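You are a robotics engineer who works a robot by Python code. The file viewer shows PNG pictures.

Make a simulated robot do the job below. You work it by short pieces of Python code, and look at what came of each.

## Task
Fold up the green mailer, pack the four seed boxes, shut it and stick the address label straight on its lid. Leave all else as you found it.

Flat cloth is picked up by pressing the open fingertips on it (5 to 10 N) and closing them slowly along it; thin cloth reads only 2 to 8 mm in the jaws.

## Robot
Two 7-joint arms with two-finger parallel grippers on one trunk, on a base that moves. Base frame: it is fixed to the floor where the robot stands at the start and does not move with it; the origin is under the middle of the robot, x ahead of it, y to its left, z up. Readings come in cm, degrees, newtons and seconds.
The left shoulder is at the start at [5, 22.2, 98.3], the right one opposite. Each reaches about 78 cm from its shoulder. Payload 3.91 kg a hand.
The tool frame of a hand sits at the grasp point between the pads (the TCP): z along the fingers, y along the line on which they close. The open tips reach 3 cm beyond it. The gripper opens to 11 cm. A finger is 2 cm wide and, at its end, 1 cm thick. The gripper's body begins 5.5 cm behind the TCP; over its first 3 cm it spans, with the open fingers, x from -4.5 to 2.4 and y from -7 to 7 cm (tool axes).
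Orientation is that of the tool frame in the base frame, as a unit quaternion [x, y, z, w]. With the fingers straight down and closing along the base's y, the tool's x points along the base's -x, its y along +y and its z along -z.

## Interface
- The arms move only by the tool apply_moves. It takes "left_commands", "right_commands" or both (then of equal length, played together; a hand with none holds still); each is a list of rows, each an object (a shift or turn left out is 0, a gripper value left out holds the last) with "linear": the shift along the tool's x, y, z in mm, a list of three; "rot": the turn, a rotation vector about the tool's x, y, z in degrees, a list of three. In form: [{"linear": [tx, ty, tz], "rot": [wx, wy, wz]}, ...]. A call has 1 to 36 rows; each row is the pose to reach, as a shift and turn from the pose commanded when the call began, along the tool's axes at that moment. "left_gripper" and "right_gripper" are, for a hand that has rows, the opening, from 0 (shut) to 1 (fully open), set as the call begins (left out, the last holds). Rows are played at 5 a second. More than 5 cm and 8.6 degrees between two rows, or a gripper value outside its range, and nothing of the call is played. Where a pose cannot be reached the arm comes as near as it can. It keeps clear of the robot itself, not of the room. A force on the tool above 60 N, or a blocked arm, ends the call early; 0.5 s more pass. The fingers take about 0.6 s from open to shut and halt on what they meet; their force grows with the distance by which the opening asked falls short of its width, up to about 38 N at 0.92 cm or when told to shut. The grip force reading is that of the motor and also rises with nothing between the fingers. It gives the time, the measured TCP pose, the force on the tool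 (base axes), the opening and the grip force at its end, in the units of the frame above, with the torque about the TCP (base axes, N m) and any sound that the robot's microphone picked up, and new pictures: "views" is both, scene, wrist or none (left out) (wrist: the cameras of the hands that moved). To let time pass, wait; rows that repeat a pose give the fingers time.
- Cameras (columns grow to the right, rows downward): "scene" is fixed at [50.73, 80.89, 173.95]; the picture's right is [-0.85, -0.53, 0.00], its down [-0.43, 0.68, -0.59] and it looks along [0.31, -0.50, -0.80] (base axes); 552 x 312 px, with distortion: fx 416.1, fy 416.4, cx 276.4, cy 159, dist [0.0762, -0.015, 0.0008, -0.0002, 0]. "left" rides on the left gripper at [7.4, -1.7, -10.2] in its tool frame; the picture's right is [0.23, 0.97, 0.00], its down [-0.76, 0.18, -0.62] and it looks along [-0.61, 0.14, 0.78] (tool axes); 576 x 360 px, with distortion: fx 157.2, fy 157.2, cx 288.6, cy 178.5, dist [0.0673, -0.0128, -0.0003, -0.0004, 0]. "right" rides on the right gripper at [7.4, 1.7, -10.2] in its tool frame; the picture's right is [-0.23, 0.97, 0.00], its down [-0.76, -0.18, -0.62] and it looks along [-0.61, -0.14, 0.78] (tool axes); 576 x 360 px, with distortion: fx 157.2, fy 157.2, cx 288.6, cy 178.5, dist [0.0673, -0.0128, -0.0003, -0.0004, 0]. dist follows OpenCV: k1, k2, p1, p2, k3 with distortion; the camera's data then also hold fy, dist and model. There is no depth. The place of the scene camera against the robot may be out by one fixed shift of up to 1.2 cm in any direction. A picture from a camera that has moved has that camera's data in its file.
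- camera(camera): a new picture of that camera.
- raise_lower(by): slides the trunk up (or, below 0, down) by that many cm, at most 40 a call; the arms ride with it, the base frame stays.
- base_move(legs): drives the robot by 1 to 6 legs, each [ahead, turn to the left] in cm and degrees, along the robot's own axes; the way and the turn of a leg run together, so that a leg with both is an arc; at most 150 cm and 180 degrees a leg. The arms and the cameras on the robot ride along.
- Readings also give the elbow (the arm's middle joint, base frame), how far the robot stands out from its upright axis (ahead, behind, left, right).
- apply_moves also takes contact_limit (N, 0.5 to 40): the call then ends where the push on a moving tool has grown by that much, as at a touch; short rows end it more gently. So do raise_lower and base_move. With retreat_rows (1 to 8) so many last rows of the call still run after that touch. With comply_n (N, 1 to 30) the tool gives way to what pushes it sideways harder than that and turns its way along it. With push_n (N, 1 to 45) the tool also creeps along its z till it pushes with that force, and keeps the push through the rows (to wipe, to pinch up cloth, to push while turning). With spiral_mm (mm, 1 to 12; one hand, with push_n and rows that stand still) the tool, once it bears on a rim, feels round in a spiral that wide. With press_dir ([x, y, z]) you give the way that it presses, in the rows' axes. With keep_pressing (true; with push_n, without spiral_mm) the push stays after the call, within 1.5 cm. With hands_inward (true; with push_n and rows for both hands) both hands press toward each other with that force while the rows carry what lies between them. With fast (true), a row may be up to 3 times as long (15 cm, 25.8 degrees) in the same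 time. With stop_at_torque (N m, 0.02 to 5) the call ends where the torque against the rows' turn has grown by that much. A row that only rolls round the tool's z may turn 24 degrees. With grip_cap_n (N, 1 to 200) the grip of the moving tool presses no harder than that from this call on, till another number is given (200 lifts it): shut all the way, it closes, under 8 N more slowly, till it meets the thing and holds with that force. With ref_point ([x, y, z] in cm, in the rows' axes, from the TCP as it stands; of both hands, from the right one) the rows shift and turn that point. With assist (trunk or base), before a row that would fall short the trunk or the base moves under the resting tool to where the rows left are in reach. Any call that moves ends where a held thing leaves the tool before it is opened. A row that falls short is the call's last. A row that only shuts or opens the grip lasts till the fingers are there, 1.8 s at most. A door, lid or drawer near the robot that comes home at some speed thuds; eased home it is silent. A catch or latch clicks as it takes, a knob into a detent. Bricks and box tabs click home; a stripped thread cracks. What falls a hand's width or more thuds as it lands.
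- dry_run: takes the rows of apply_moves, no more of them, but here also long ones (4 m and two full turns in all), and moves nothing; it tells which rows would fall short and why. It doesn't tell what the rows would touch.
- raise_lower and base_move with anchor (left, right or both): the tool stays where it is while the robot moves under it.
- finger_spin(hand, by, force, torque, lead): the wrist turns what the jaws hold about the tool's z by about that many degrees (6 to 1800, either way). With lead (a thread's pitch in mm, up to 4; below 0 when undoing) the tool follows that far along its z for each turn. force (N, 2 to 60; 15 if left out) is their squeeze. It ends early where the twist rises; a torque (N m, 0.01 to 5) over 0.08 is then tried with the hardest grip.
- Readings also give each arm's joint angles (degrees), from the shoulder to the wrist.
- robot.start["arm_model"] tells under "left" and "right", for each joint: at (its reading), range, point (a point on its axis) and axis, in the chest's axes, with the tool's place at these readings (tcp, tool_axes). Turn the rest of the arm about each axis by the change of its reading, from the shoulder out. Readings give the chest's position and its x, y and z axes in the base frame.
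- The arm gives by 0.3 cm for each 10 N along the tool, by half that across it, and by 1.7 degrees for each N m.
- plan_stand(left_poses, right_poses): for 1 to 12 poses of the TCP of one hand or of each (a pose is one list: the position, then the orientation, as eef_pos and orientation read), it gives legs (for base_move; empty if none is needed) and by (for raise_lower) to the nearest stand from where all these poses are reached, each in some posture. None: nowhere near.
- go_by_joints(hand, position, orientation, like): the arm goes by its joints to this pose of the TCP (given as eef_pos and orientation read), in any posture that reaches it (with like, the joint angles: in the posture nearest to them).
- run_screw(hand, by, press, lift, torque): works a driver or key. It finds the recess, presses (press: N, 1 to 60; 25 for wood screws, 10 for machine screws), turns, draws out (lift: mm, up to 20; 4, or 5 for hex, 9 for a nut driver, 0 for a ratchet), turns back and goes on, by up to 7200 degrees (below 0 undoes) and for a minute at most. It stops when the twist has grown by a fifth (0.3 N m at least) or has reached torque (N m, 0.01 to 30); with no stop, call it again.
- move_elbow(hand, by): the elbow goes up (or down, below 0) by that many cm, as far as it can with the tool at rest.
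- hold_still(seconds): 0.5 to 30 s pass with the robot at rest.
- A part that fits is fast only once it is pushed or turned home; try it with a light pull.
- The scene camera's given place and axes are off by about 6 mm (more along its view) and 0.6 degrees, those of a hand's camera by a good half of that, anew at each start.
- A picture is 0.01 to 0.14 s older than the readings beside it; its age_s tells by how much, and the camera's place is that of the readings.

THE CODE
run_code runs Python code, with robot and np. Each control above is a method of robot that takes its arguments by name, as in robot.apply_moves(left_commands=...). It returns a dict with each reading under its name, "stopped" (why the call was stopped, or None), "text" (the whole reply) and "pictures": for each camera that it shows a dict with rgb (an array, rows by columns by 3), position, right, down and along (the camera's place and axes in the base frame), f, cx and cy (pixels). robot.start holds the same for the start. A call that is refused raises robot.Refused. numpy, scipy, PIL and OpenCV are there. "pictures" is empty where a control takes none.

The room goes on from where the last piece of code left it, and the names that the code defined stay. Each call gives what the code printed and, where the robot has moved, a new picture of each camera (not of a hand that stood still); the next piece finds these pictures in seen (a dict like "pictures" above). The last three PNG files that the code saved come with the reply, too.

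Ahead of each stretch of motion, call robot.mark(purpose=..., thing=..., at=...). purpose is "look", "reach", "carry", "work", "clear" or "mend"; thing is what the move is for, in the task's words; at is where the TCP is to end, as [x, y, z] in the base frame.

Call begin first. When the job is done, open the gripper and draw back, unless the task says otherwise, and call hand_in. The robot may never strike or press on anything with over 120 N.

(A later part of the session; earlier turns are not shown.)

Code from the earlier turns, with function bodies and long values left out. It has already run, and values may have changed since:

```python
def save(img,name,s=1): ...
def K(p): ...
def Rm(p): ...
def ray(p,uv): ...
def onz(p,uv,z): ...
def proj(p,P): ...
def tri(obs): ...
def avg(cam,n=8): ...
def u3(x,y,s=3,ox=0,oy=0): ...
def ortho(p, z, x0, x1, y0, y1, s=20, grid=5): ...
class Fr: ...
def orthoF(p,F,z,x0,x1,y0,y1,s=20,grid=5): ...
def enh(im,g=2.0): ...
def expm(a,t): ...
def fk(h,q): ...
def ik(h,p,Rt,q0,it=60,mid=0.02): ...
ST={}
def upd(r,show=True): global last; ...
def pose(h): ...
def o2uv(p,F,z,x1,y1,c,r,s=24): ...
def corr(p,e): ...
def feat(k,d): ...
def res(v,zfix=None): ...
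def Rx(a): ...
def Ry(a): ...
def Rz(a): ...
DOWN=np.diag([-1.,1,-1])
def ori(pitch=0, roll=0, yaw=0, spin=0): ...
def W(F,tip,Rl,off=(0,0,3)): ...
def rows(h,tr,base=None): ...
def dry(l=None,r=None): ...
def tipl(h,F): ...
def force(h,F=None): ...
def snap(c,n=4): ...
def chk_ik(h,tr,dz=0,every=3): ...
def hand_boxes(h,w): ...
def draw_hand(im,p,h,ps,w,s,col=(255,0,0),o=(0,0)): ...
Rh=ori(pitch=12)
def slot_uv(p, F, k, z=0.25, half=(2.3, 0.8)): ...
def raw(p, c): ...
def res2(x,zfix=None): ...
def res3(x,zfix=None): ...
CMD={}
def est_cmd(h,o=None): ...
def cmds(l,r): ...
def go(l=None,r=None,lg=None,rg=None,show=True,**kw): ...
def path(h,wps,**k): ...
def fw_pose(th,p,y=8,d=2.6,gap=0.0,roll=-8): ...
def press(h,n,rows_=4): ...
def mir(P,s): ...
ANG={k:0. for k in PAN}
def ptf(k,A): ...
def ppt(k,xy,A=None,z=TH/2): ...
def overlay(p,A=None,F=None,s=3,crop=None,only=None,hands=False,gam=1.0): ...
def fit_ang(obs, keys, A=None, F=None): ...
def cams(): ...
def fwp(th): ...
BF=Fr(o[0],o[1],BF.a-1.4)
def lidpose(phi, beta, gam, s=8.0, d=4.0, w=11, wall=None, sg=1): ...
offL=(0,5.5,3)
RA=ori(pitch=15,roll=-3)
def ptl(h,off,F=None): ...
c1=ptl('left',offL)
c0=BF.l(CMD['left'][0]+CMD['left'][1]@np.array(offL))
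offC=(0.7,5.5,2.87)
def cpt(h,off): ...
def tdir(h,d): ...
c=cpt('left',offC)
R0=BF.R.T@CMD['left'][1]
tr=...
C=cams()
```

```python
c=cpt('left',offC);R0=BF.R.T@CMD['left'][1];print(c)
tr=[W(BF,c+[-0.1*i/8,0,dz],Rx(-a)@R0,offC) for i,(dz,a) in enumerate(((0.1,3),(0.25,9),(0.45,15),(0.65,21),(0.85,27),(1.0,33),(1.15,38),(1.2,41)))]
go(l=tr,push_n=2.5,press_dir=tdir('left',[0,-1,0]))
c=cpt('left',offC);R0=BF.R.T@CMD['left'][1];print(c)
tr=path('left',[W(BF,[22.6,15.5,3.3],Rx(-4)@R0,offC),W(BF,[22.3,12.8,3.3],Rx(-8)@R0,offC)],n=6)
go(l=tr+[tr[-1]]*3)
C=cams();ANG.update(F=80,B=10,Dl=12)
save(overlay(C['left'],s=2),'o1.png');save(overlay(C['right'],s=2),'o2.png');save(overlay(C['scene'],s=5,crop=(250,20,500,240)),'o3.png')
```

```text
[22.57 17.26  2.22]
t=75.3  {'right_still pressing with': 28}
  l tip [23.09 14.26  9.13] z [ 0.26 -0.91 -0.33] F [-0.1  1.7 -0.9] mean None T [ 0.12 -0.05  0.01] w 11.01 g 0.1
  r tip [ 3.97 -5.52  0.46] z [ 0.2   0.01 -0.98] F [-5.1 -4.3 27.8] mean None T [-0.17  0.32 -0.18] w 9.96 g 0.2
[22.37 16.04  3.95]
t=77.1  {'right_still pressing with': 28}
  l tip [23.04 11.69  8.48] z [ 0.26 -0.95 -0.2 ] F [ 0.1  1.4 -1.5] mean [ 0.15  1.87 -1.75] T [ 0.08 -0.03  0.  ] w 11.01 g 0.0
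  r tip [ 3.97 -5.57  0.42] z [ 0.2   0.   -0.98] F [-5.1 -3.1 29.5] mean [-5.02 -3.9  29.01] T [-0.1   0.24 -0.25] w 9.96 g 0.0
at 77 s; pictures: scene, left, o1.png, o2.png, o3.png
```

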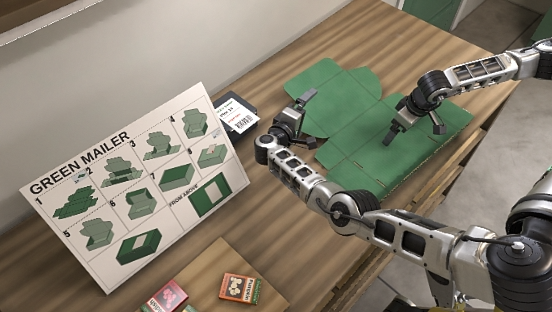

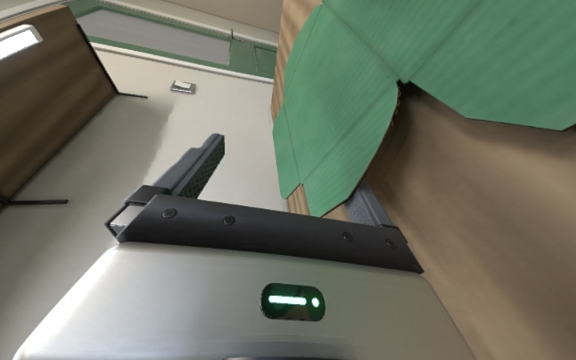

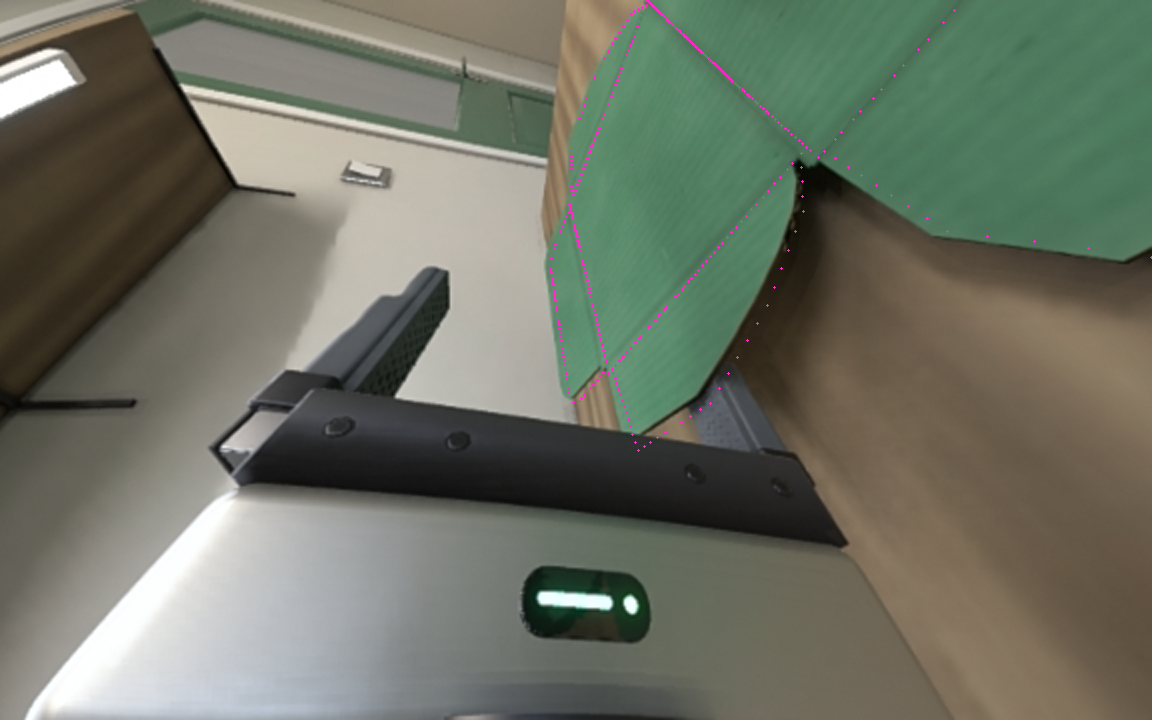

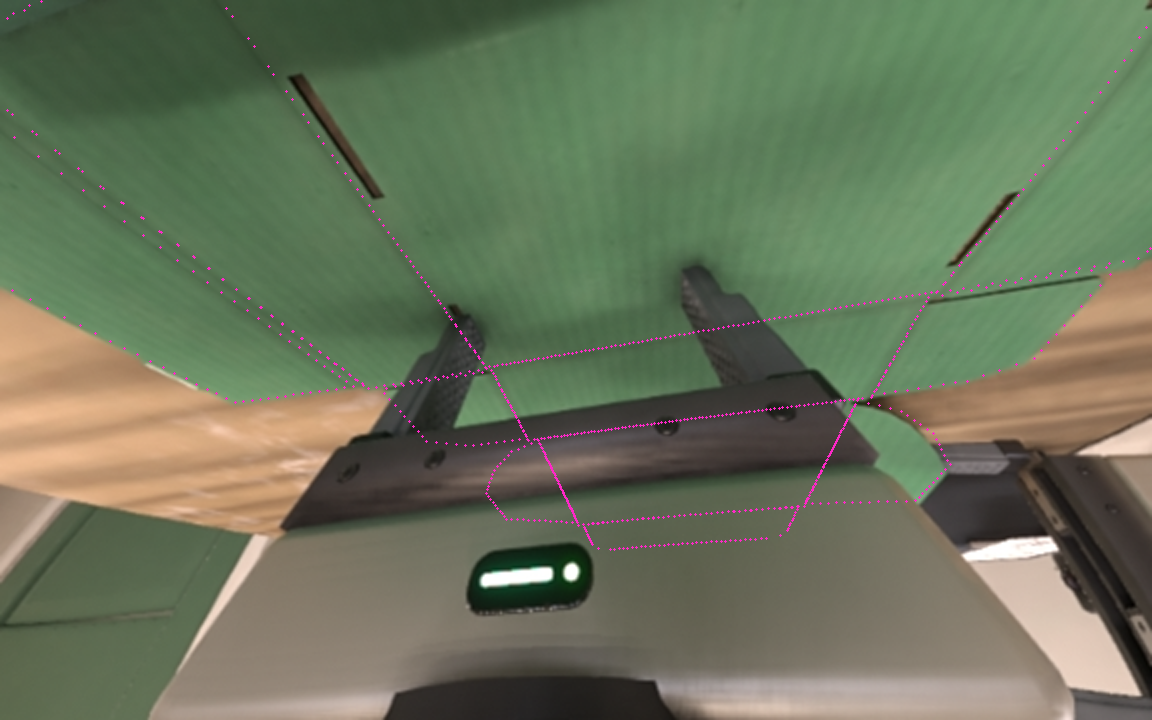

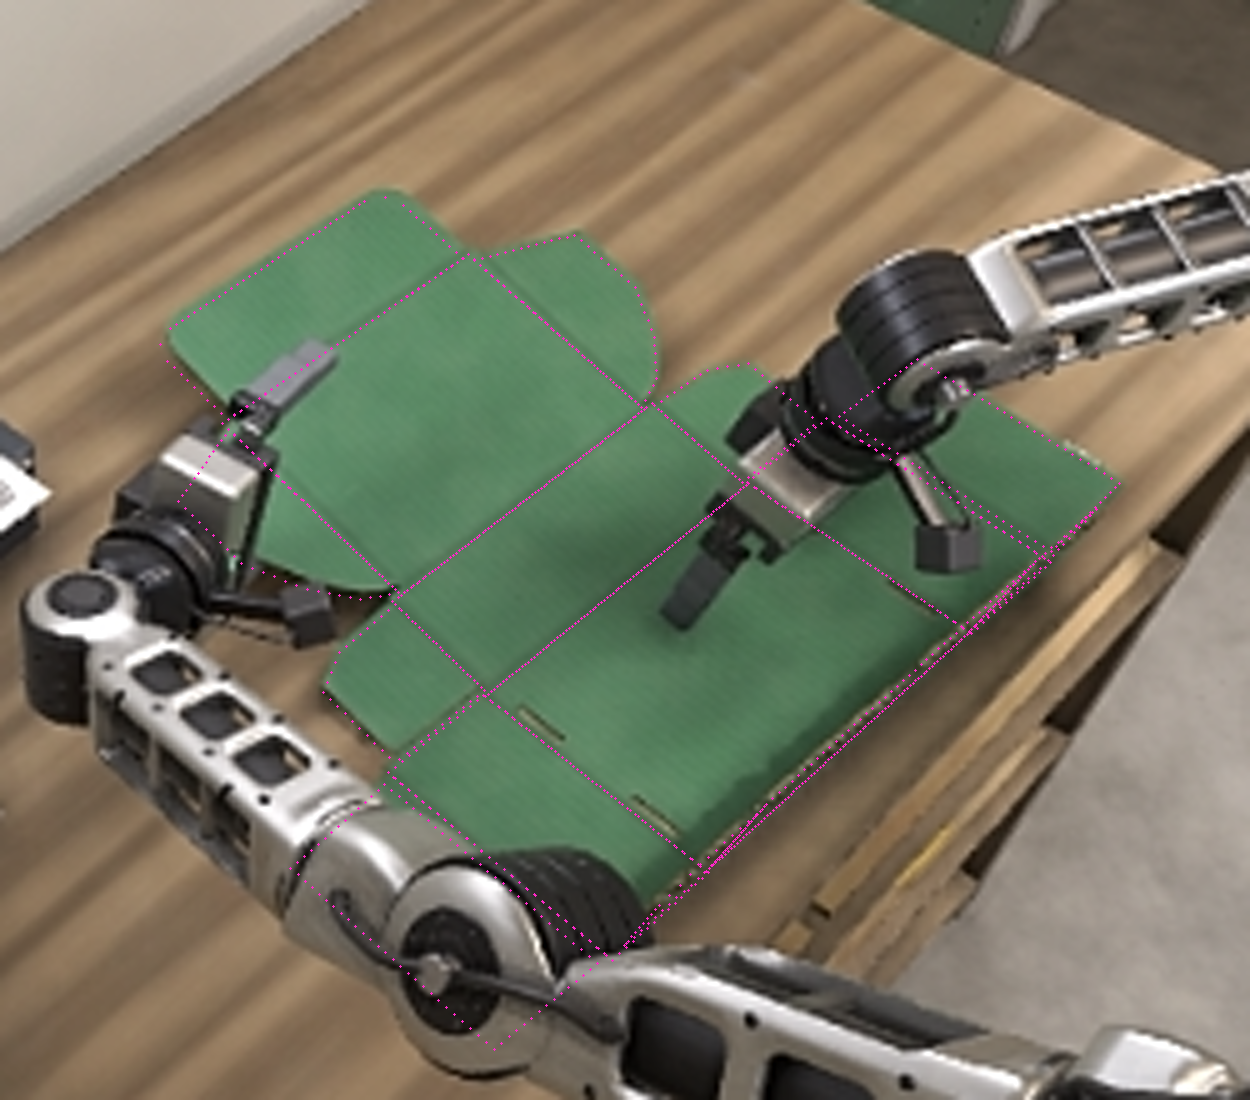

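```python
def LP(ph,wall,beta=0): return lidpose(ph,beta,-15,s=8.0,d=2.3,w=0.26,wall=wall)
tr=path('left',[lidpose(25,10,8,s=8,d=2.1,wall=24),lidpose(45,5,-6,s=8,d=2.2,wall=43),LP(80,77)],w=7)
o=dry(tr)
if 'every row' in o['text']:
    robot.mark(purpose='work',thing='green mailer: back wall and lid',at=tr[-1][0].tolist())
    go(l=tr)
    go(l=[tr[-1]]*6,lg=0,grip_cap_n=30)
    C=cams();ANG.update(B=77,L=3,Dl=0)
    save(overlay(C['left'],s=2),'o1.png');save(overlay(C['right'],s=2),'o2.png');save(overlay(C['scene'],s=5,crop=(250,0,500,240)),'o3.png')
```

```text
dry: every row is in reach
t=80.7  {'right_still pressing with': 28}
  l tip [10.93 13.27 15.57] z [-0.04 -0.97 -0.25] F [ 2.2  0.6 -0.1] mean None T [ 0.01 -0.02  0.12] w 11.01 g 0.0
  r tip [ 3.98 -5.56  0.42] z [ 0.2   0.01 -0.98] F [-5.  -4.  28.4] mean None T [-0.11  0.27 -0.23] w 9.96 g 0.0
t=82.8  {'right_still pressing with': 28}
  l tip [10.78 13.29 15.54] z [-0.04 -0.97 -0.26] F [1.7 1.4 0.1] mean [1.89 0.55 0.03] T [0.   0.   0.03] w 3.54 g 0.6
  r tip [ 3.98 -5.55  0.42] z [ 0.2   0.01 -0.98] F [-5.1 -3.9 29.1] mean [-4.41 -3.55 29.13] T [-0.13  0.26 -0.19] w 9.96 g 0.1
at 83 s; pictures: scene, left, o1.png, o2.png, o3.png
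```

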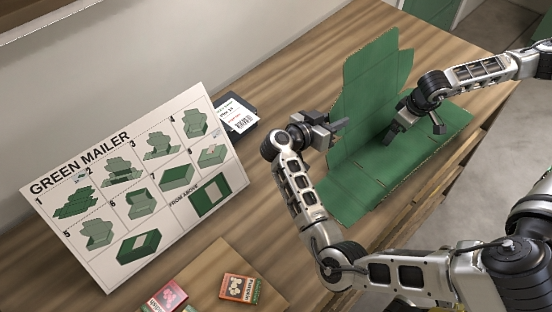

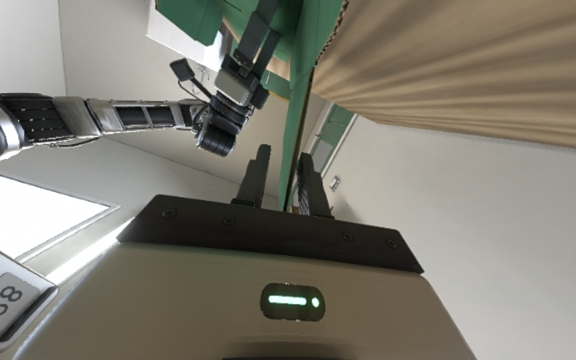

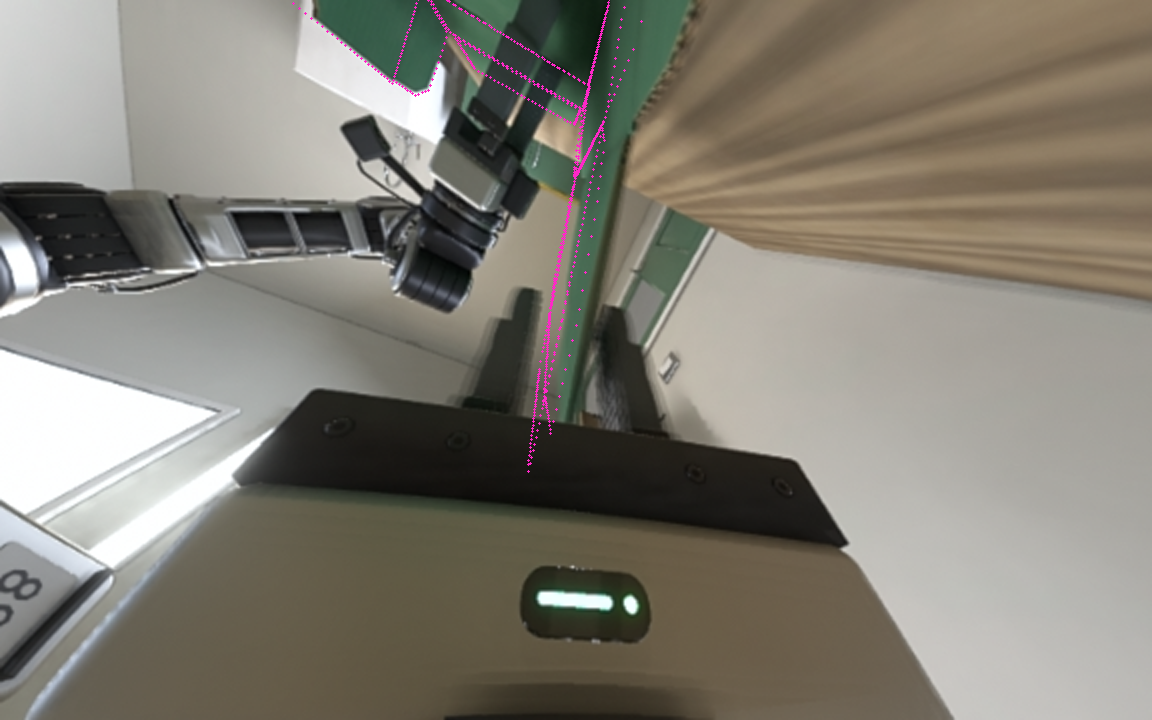

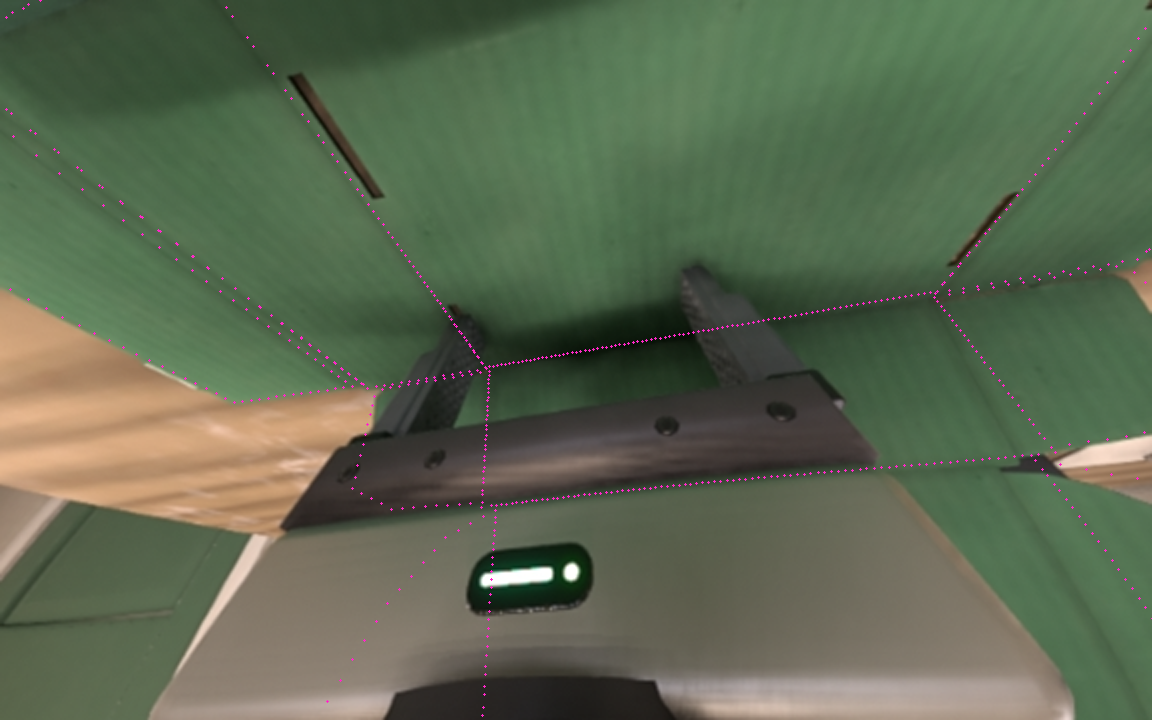

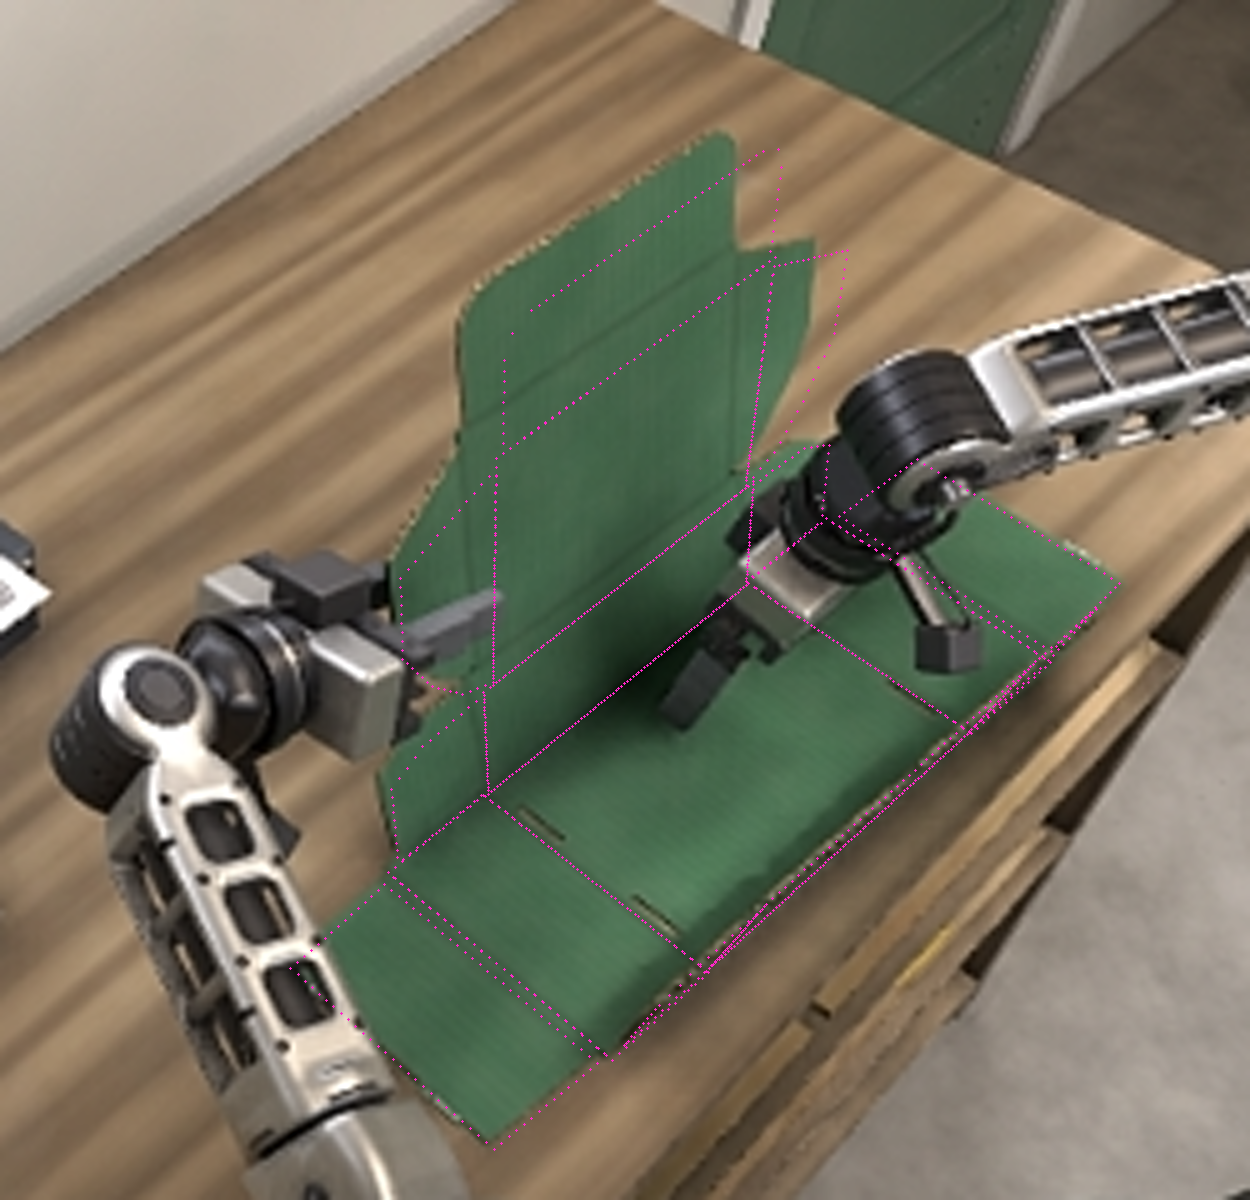

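```python
go(l=[CMD['left']]*3)
if ST['left_gripper_width']<0.5:
    tr=path('right',[W(BF,[3.8,-5.7,2.2],Rh),W(BF,[2.5,-10,3.0],Rh),W(BF,[0.5,-27.5,3.5],ori(pitch=10,roll=4))],n=9)
    robot.mark(purpose='clear',thing='green mailer: floor',at=tr[-1][0].tolist())
    go(r=tr)
    tr=path('left',[LP(ph,wl) for ph,wl in((95,89),(110,102),(125,116),(140,130))],w=7)
    robot.mark(purpose='work',thing='green mailer: back wall',at=tr[-1][0].tolist())
    go(l=tr+[tr[-1]]*3)
    C=cams();ANG.update(B=130,L=10,Dl=0)
    save(overlay(C['left'],s=2),'o1.png');save(overlay(C['right'],s=2),'o2.png');save(overlay(C['scene'],s=5,crop=(250,20,500,240)),'o3.png')
```

```text
t=84.3  {'right_still pressing with': 28}
  l tip [10.82 13.15 15.57] z [-0.04 -0.96 -0.26] F [2.4 1.  2.2] mean [2.16 0.98 1.99] T [ 0.06 -0.12  0.1 ] w 0.2 g 32.3
  r tip [ 3.98 -5.55  0.42] z [ 0.2   0.01 -0.98] F [-3.4 -3.  28.9] mean [-4.5  -3.66 28.55] T [-0.12  0.24 -0.2 ] w 9.96 g 0.1
t=86.5  
  l tip [11.04 13.04 15.45] z [-0.04 -0.97 -0.26] F [-0.4 -0.2  0.7] mean None T [0.07 0.21 0.04] w 0.2 g 32.3
  ! right off target by [-0.19  0.04 -0.42] 0.6
  r tip [  0.29 -27.46   3.08] z [ 0.17  0.07 -0.98] F [-0.2 -1.  -1. ] mean None T [ 0.01 -0.01  0.02] w 9.98 g 0.1
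t=89.4  
  l tip [-3.3  12.98 10.89] z [ 0.19 -0.97 -0.16] F [-0.8  0.3  3.3] mean [-1.72 -0.41  2.39] T [-0.26 -0.02 -0.08] w 0.2 g 32.4
  r tip [  0.27 -27.43   3.07] z [ 0.17  0.07 -0.98] F [-0.1  0.6  0.1] mean [-0.34 -0.12 -0.32] T [0.02 0.04 0.01] w 9.98 g 0.1
at 89 s; pictures: scene, right, left, o1.png, o2.png, o3.png
```

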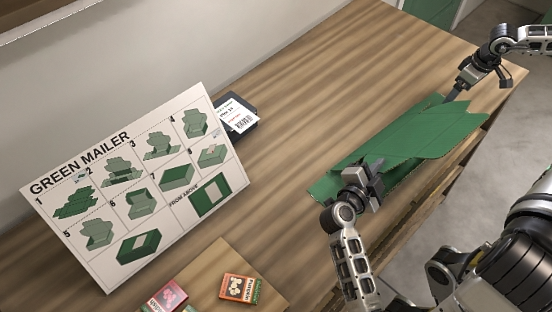

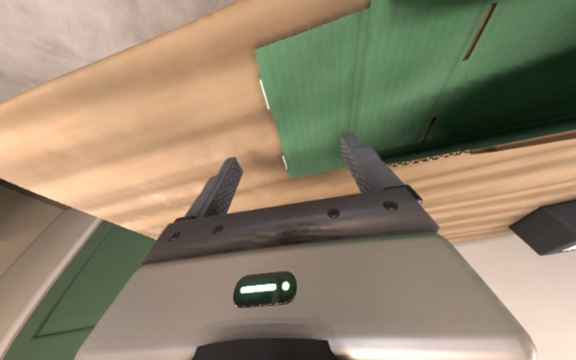

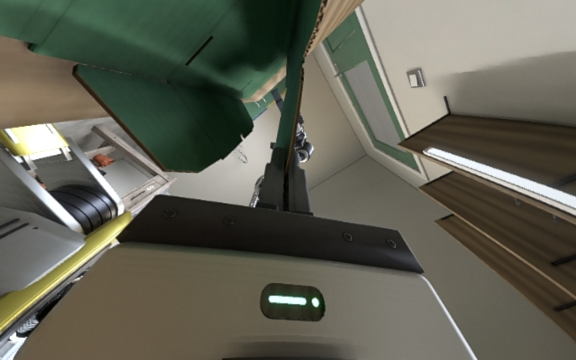

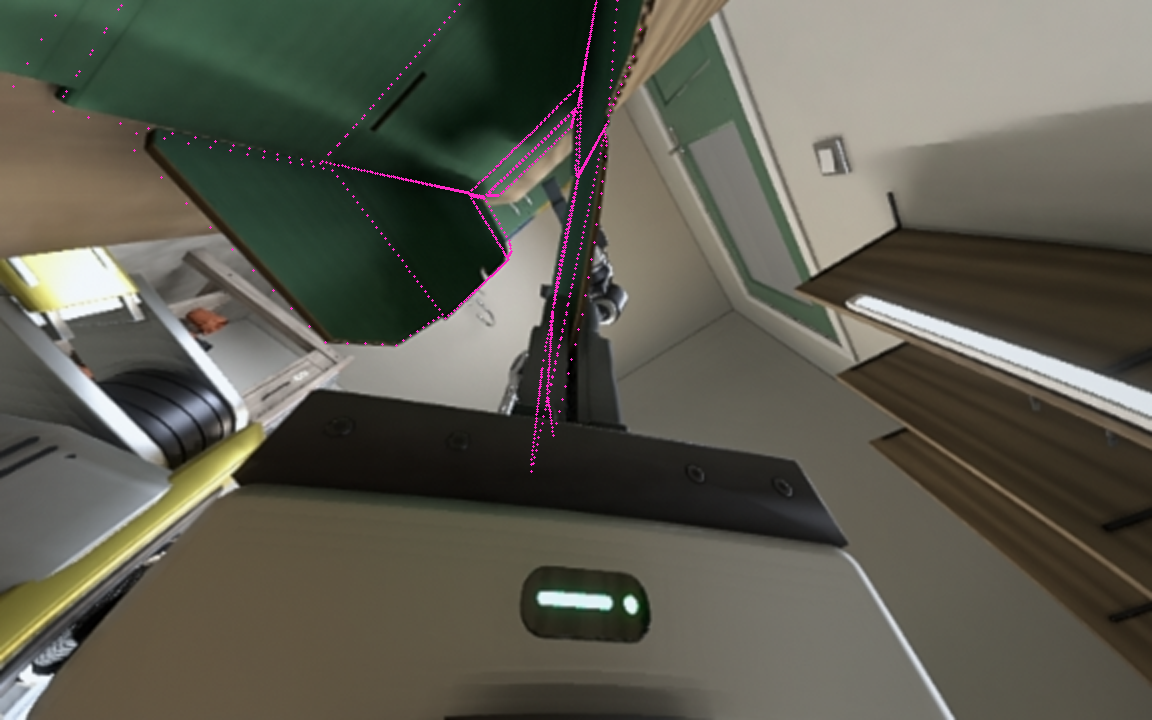

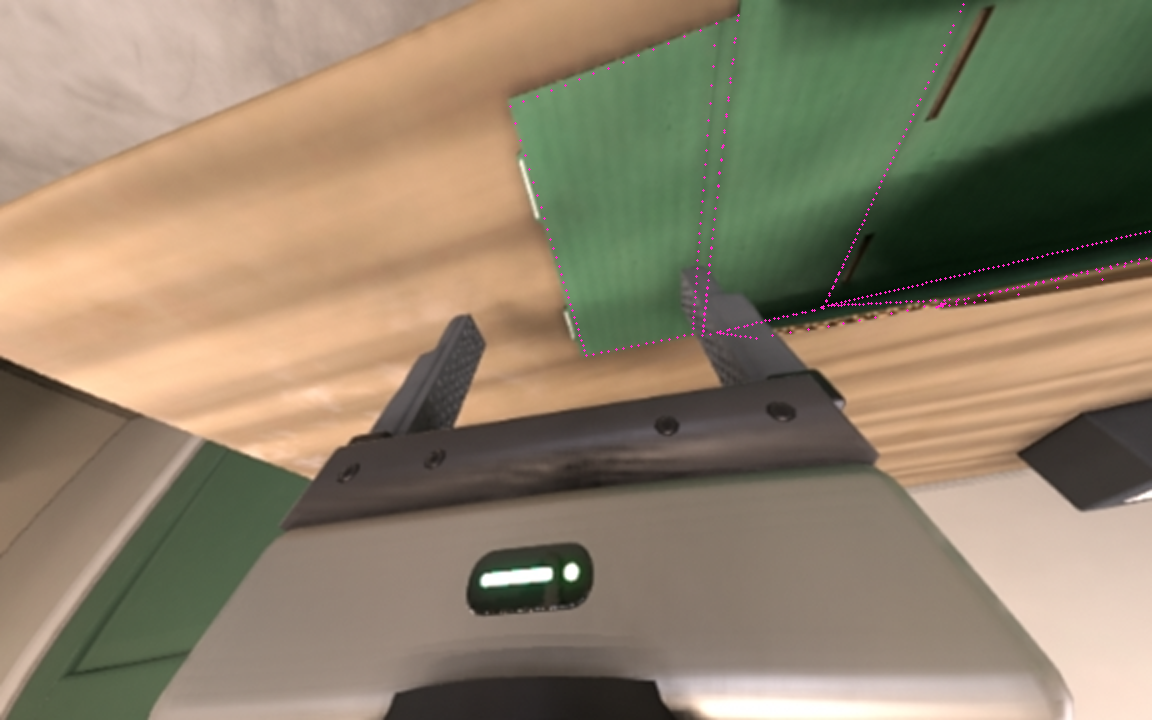

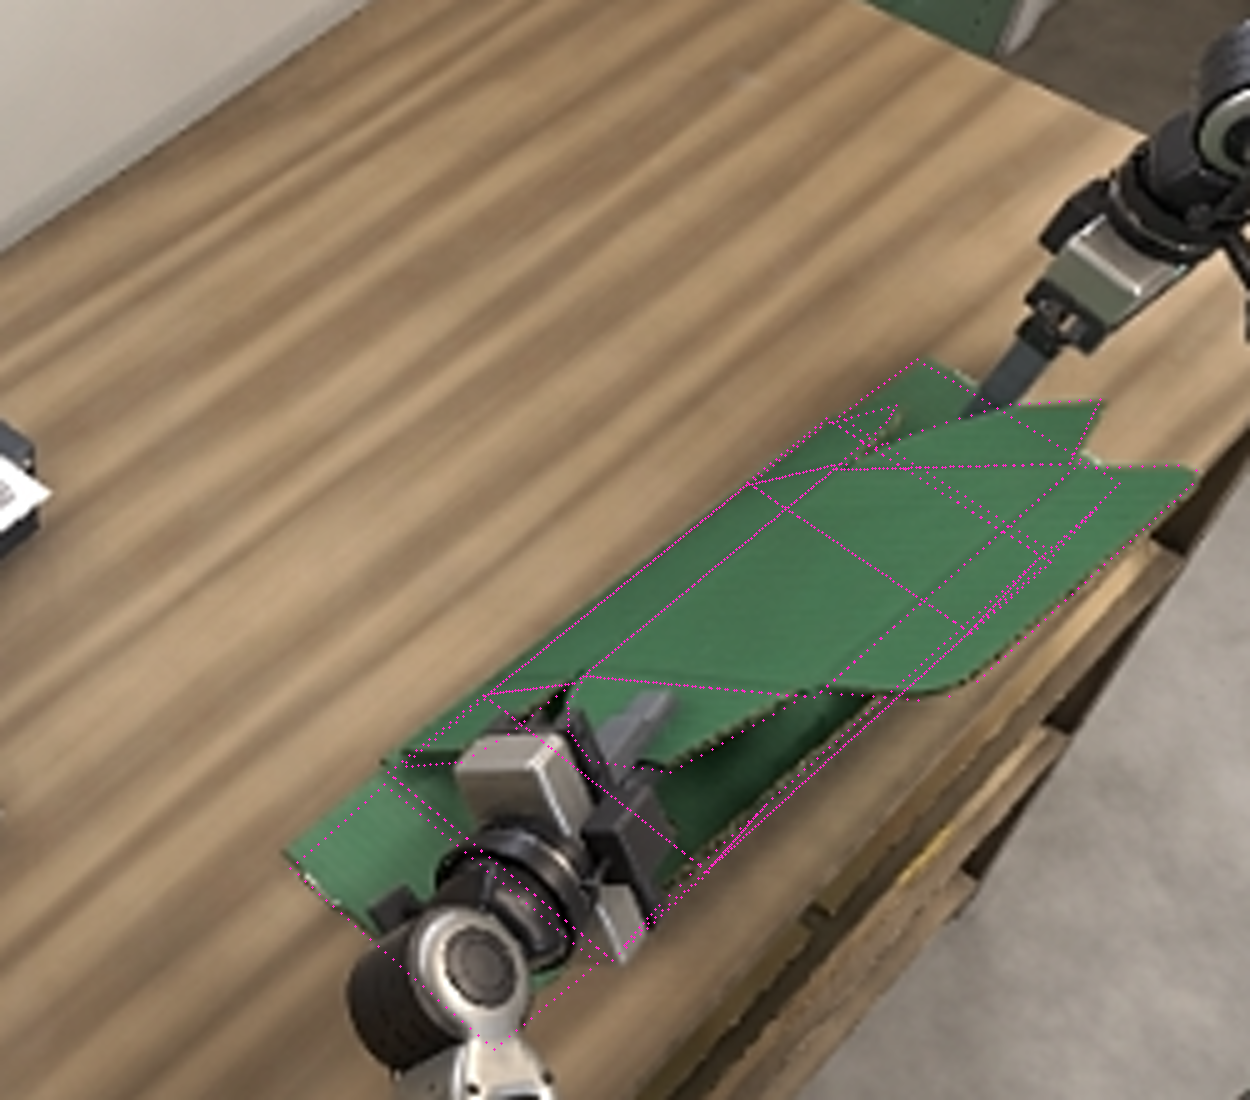

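```python
tr=[LP(144,135),LP(148,140),LP(150,142),LP(150,142),LP(150,142)]
go(l=tr)
tr=path('left',[LP(ph,wl) for ph,wl in((135,128),(120,115),(105,102),(90,89),(76,76))],w=7.3)
go(l=tr+[tr[-1]]*3)
C=cams();ANG.update(B=76,L=0,Dl=0)
save(enh(orthoF(C['right'],BF,0.25,-10,10,-32,0,30)),'o1.png');save(overlay(C['scene'],s=5,crop=(250,0,500,240)),'o3.png')
```

```text
t=90.5  
  l tip [-4.99 13.05  9.09] z [ 0.23 -0.97 -0.12] F [2.2 0.1 4.5] mean [1.22 0.48 5.84] T [-0.28 -0.27  0.25] w 0.23 g 32.4
  r tip [  0.29 -27.41   3.07] z [ 0.17  0.07 -0.98] F [ 0.2  0.5 -0.3] mean [-0.17  0.25 -0.19] T [ 0.06  0.05 -0.03] w 9.98 g 0.2
t=93.8  
  l tip [11.69 12.99 15.67] z [-0.06 -0.97 -0.25] F [ 1.4 -1.6  5.4] mean [ 1.72 -0.58  4.93] T [-0.21 -0.03  0.07] w 0.2 g 33.0
  r tip [  0.28 -27.42   3.07] z [ 0.17  0.07 -0.98] F [-0.1 -0.4 -0.1] mean [-0.22  0.28 -0.16] T [-0.   -0.02  0.  ] w 9.98 g 0.0
at 94 s; pictures: scene, left, o1.png, o3.png
```

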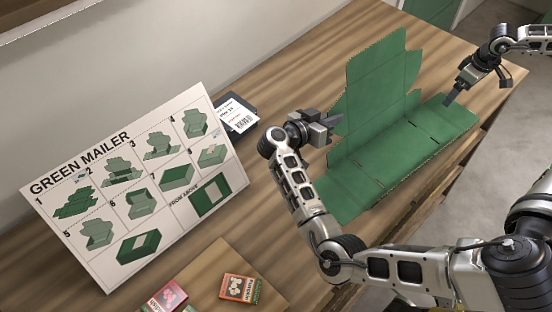

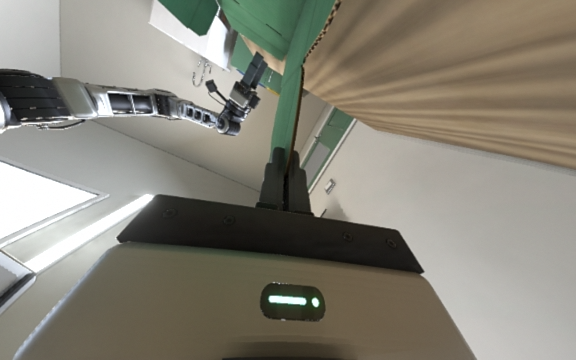

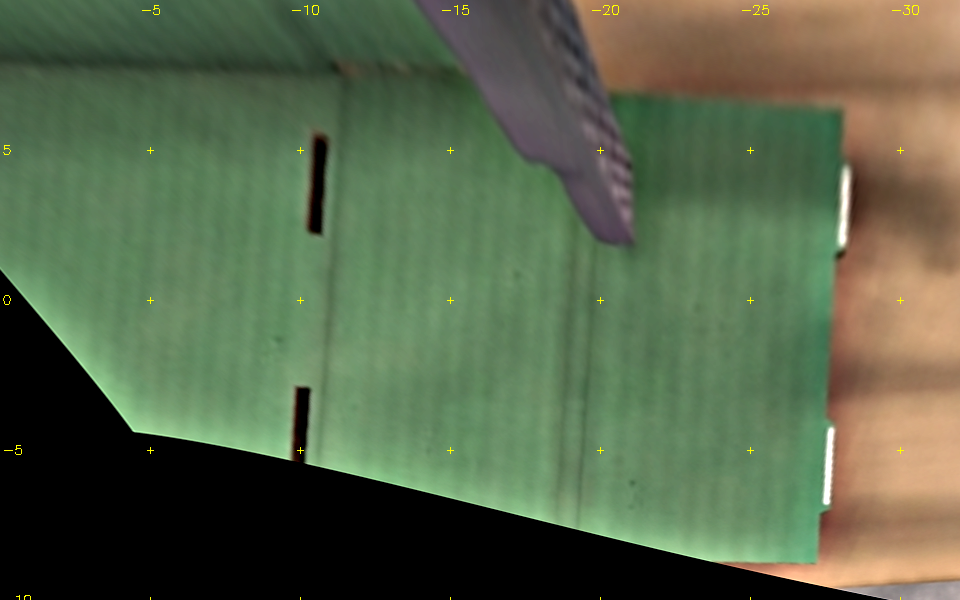

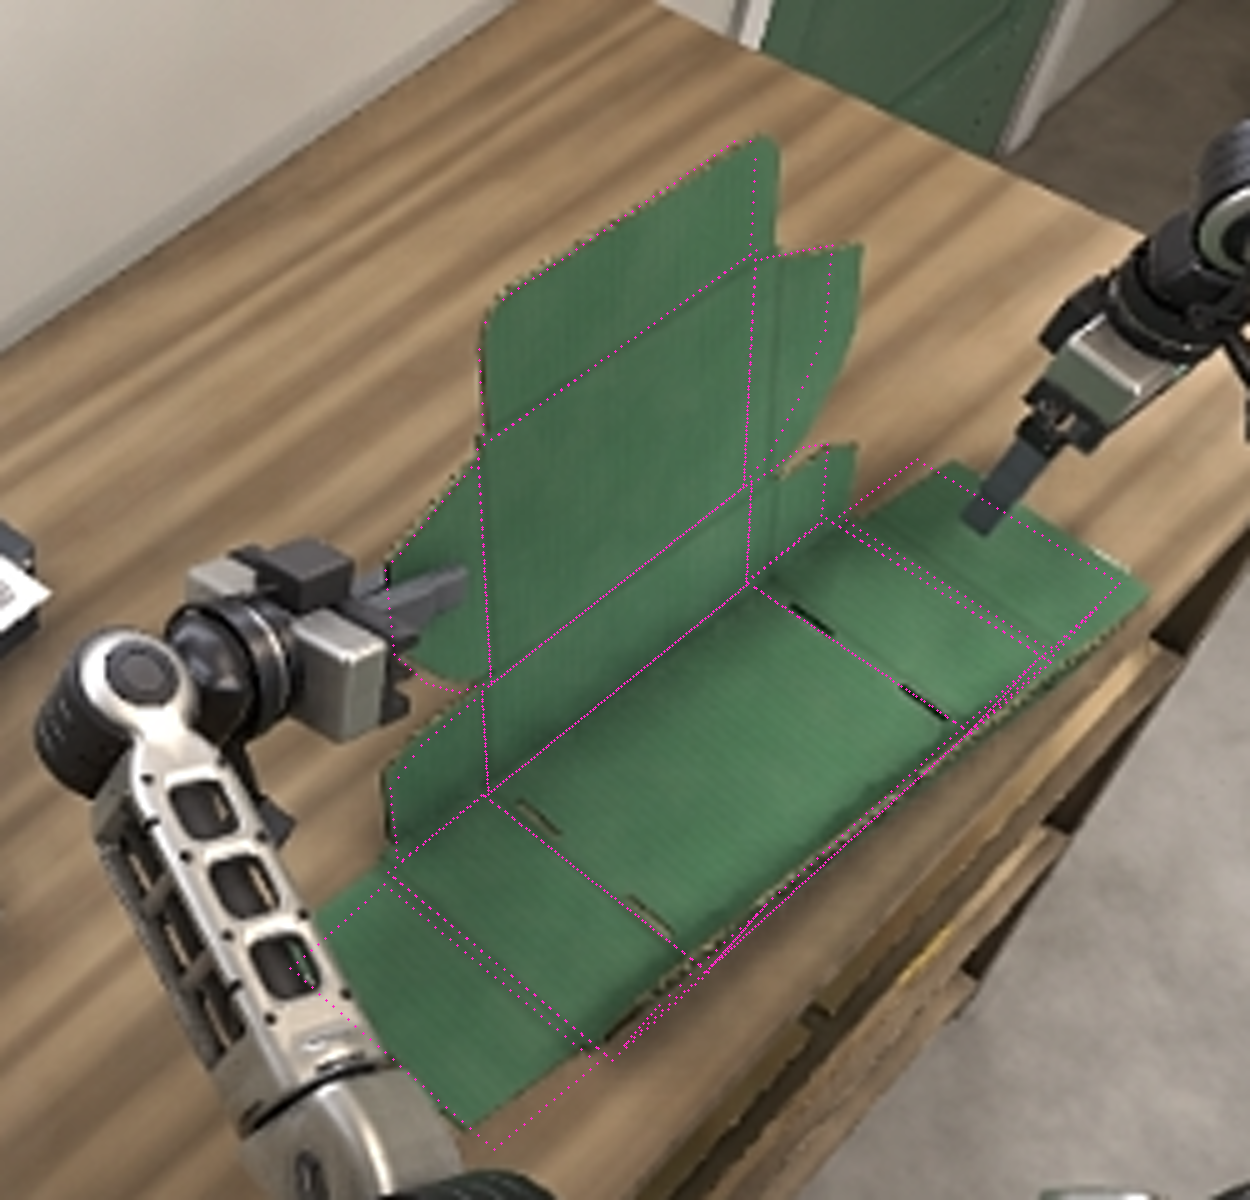

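```python
robot.mark(purpose='clear',thing='green mailer: lid flap',at=W(BF,[11.5,22,10],ori(roll=-58,spin=-90))[0].tolist())
R_now=BF.R.T@CMD['left'][1];print(R_now)
def RE(psi=48,pitch=0,sg=1): return Rz(sg*pitch)@Rx(-sg*psi)@Rz(sg*90)@DOWN
print(RE())
c=cpt('left',(0,0,3))
tr=[CMD['left']]*2+path('left',[W(BF,c+[0.3,7.5,1.0],R_now),W(BF,[12,22.5,13],Rx(10)@Ry(-5)@R_now)],n=6)
go(l=tr,lg=6,grip_cap_n=200)
C=cams()
save(enh(orthoF(C['right'],BF,0.25,-10,10,-32,0,30)),'o1.png');save(overlay(C['left'],s=2),'o2.png');save(overlay(C['scene'],s=5,crop=(250,0,500,240)),'o3.png')
```

```text
[[-0.23  0.97 -0.06]
 [ 0.26  0.   -0.97]
 [-0.94 -0.24 -0.25]]
[[-0.   -1.    0.  ]
 [-0.67  0.   -0.74]
 [ 0.74 -0.   -0.67]]
t=97.3  
  l tip [11.96 22.4  12.79] z [-0.04 -0.91 -0.42] F [ 0.1 -0.7  0.7] mean None T [0.01 0.01 0.01] w 6.02 g 0.2
  r tip [  0.3  -27.42   3.06] z [ 0.17  0.07 -0.98] F [-0.9  0.4  0.3] mean None T [ 0.01 -0.02  0.02] w 9.98 g 0.0
at 97 s; pictures: scene, left, o1.png, o2.png, o3.png
```

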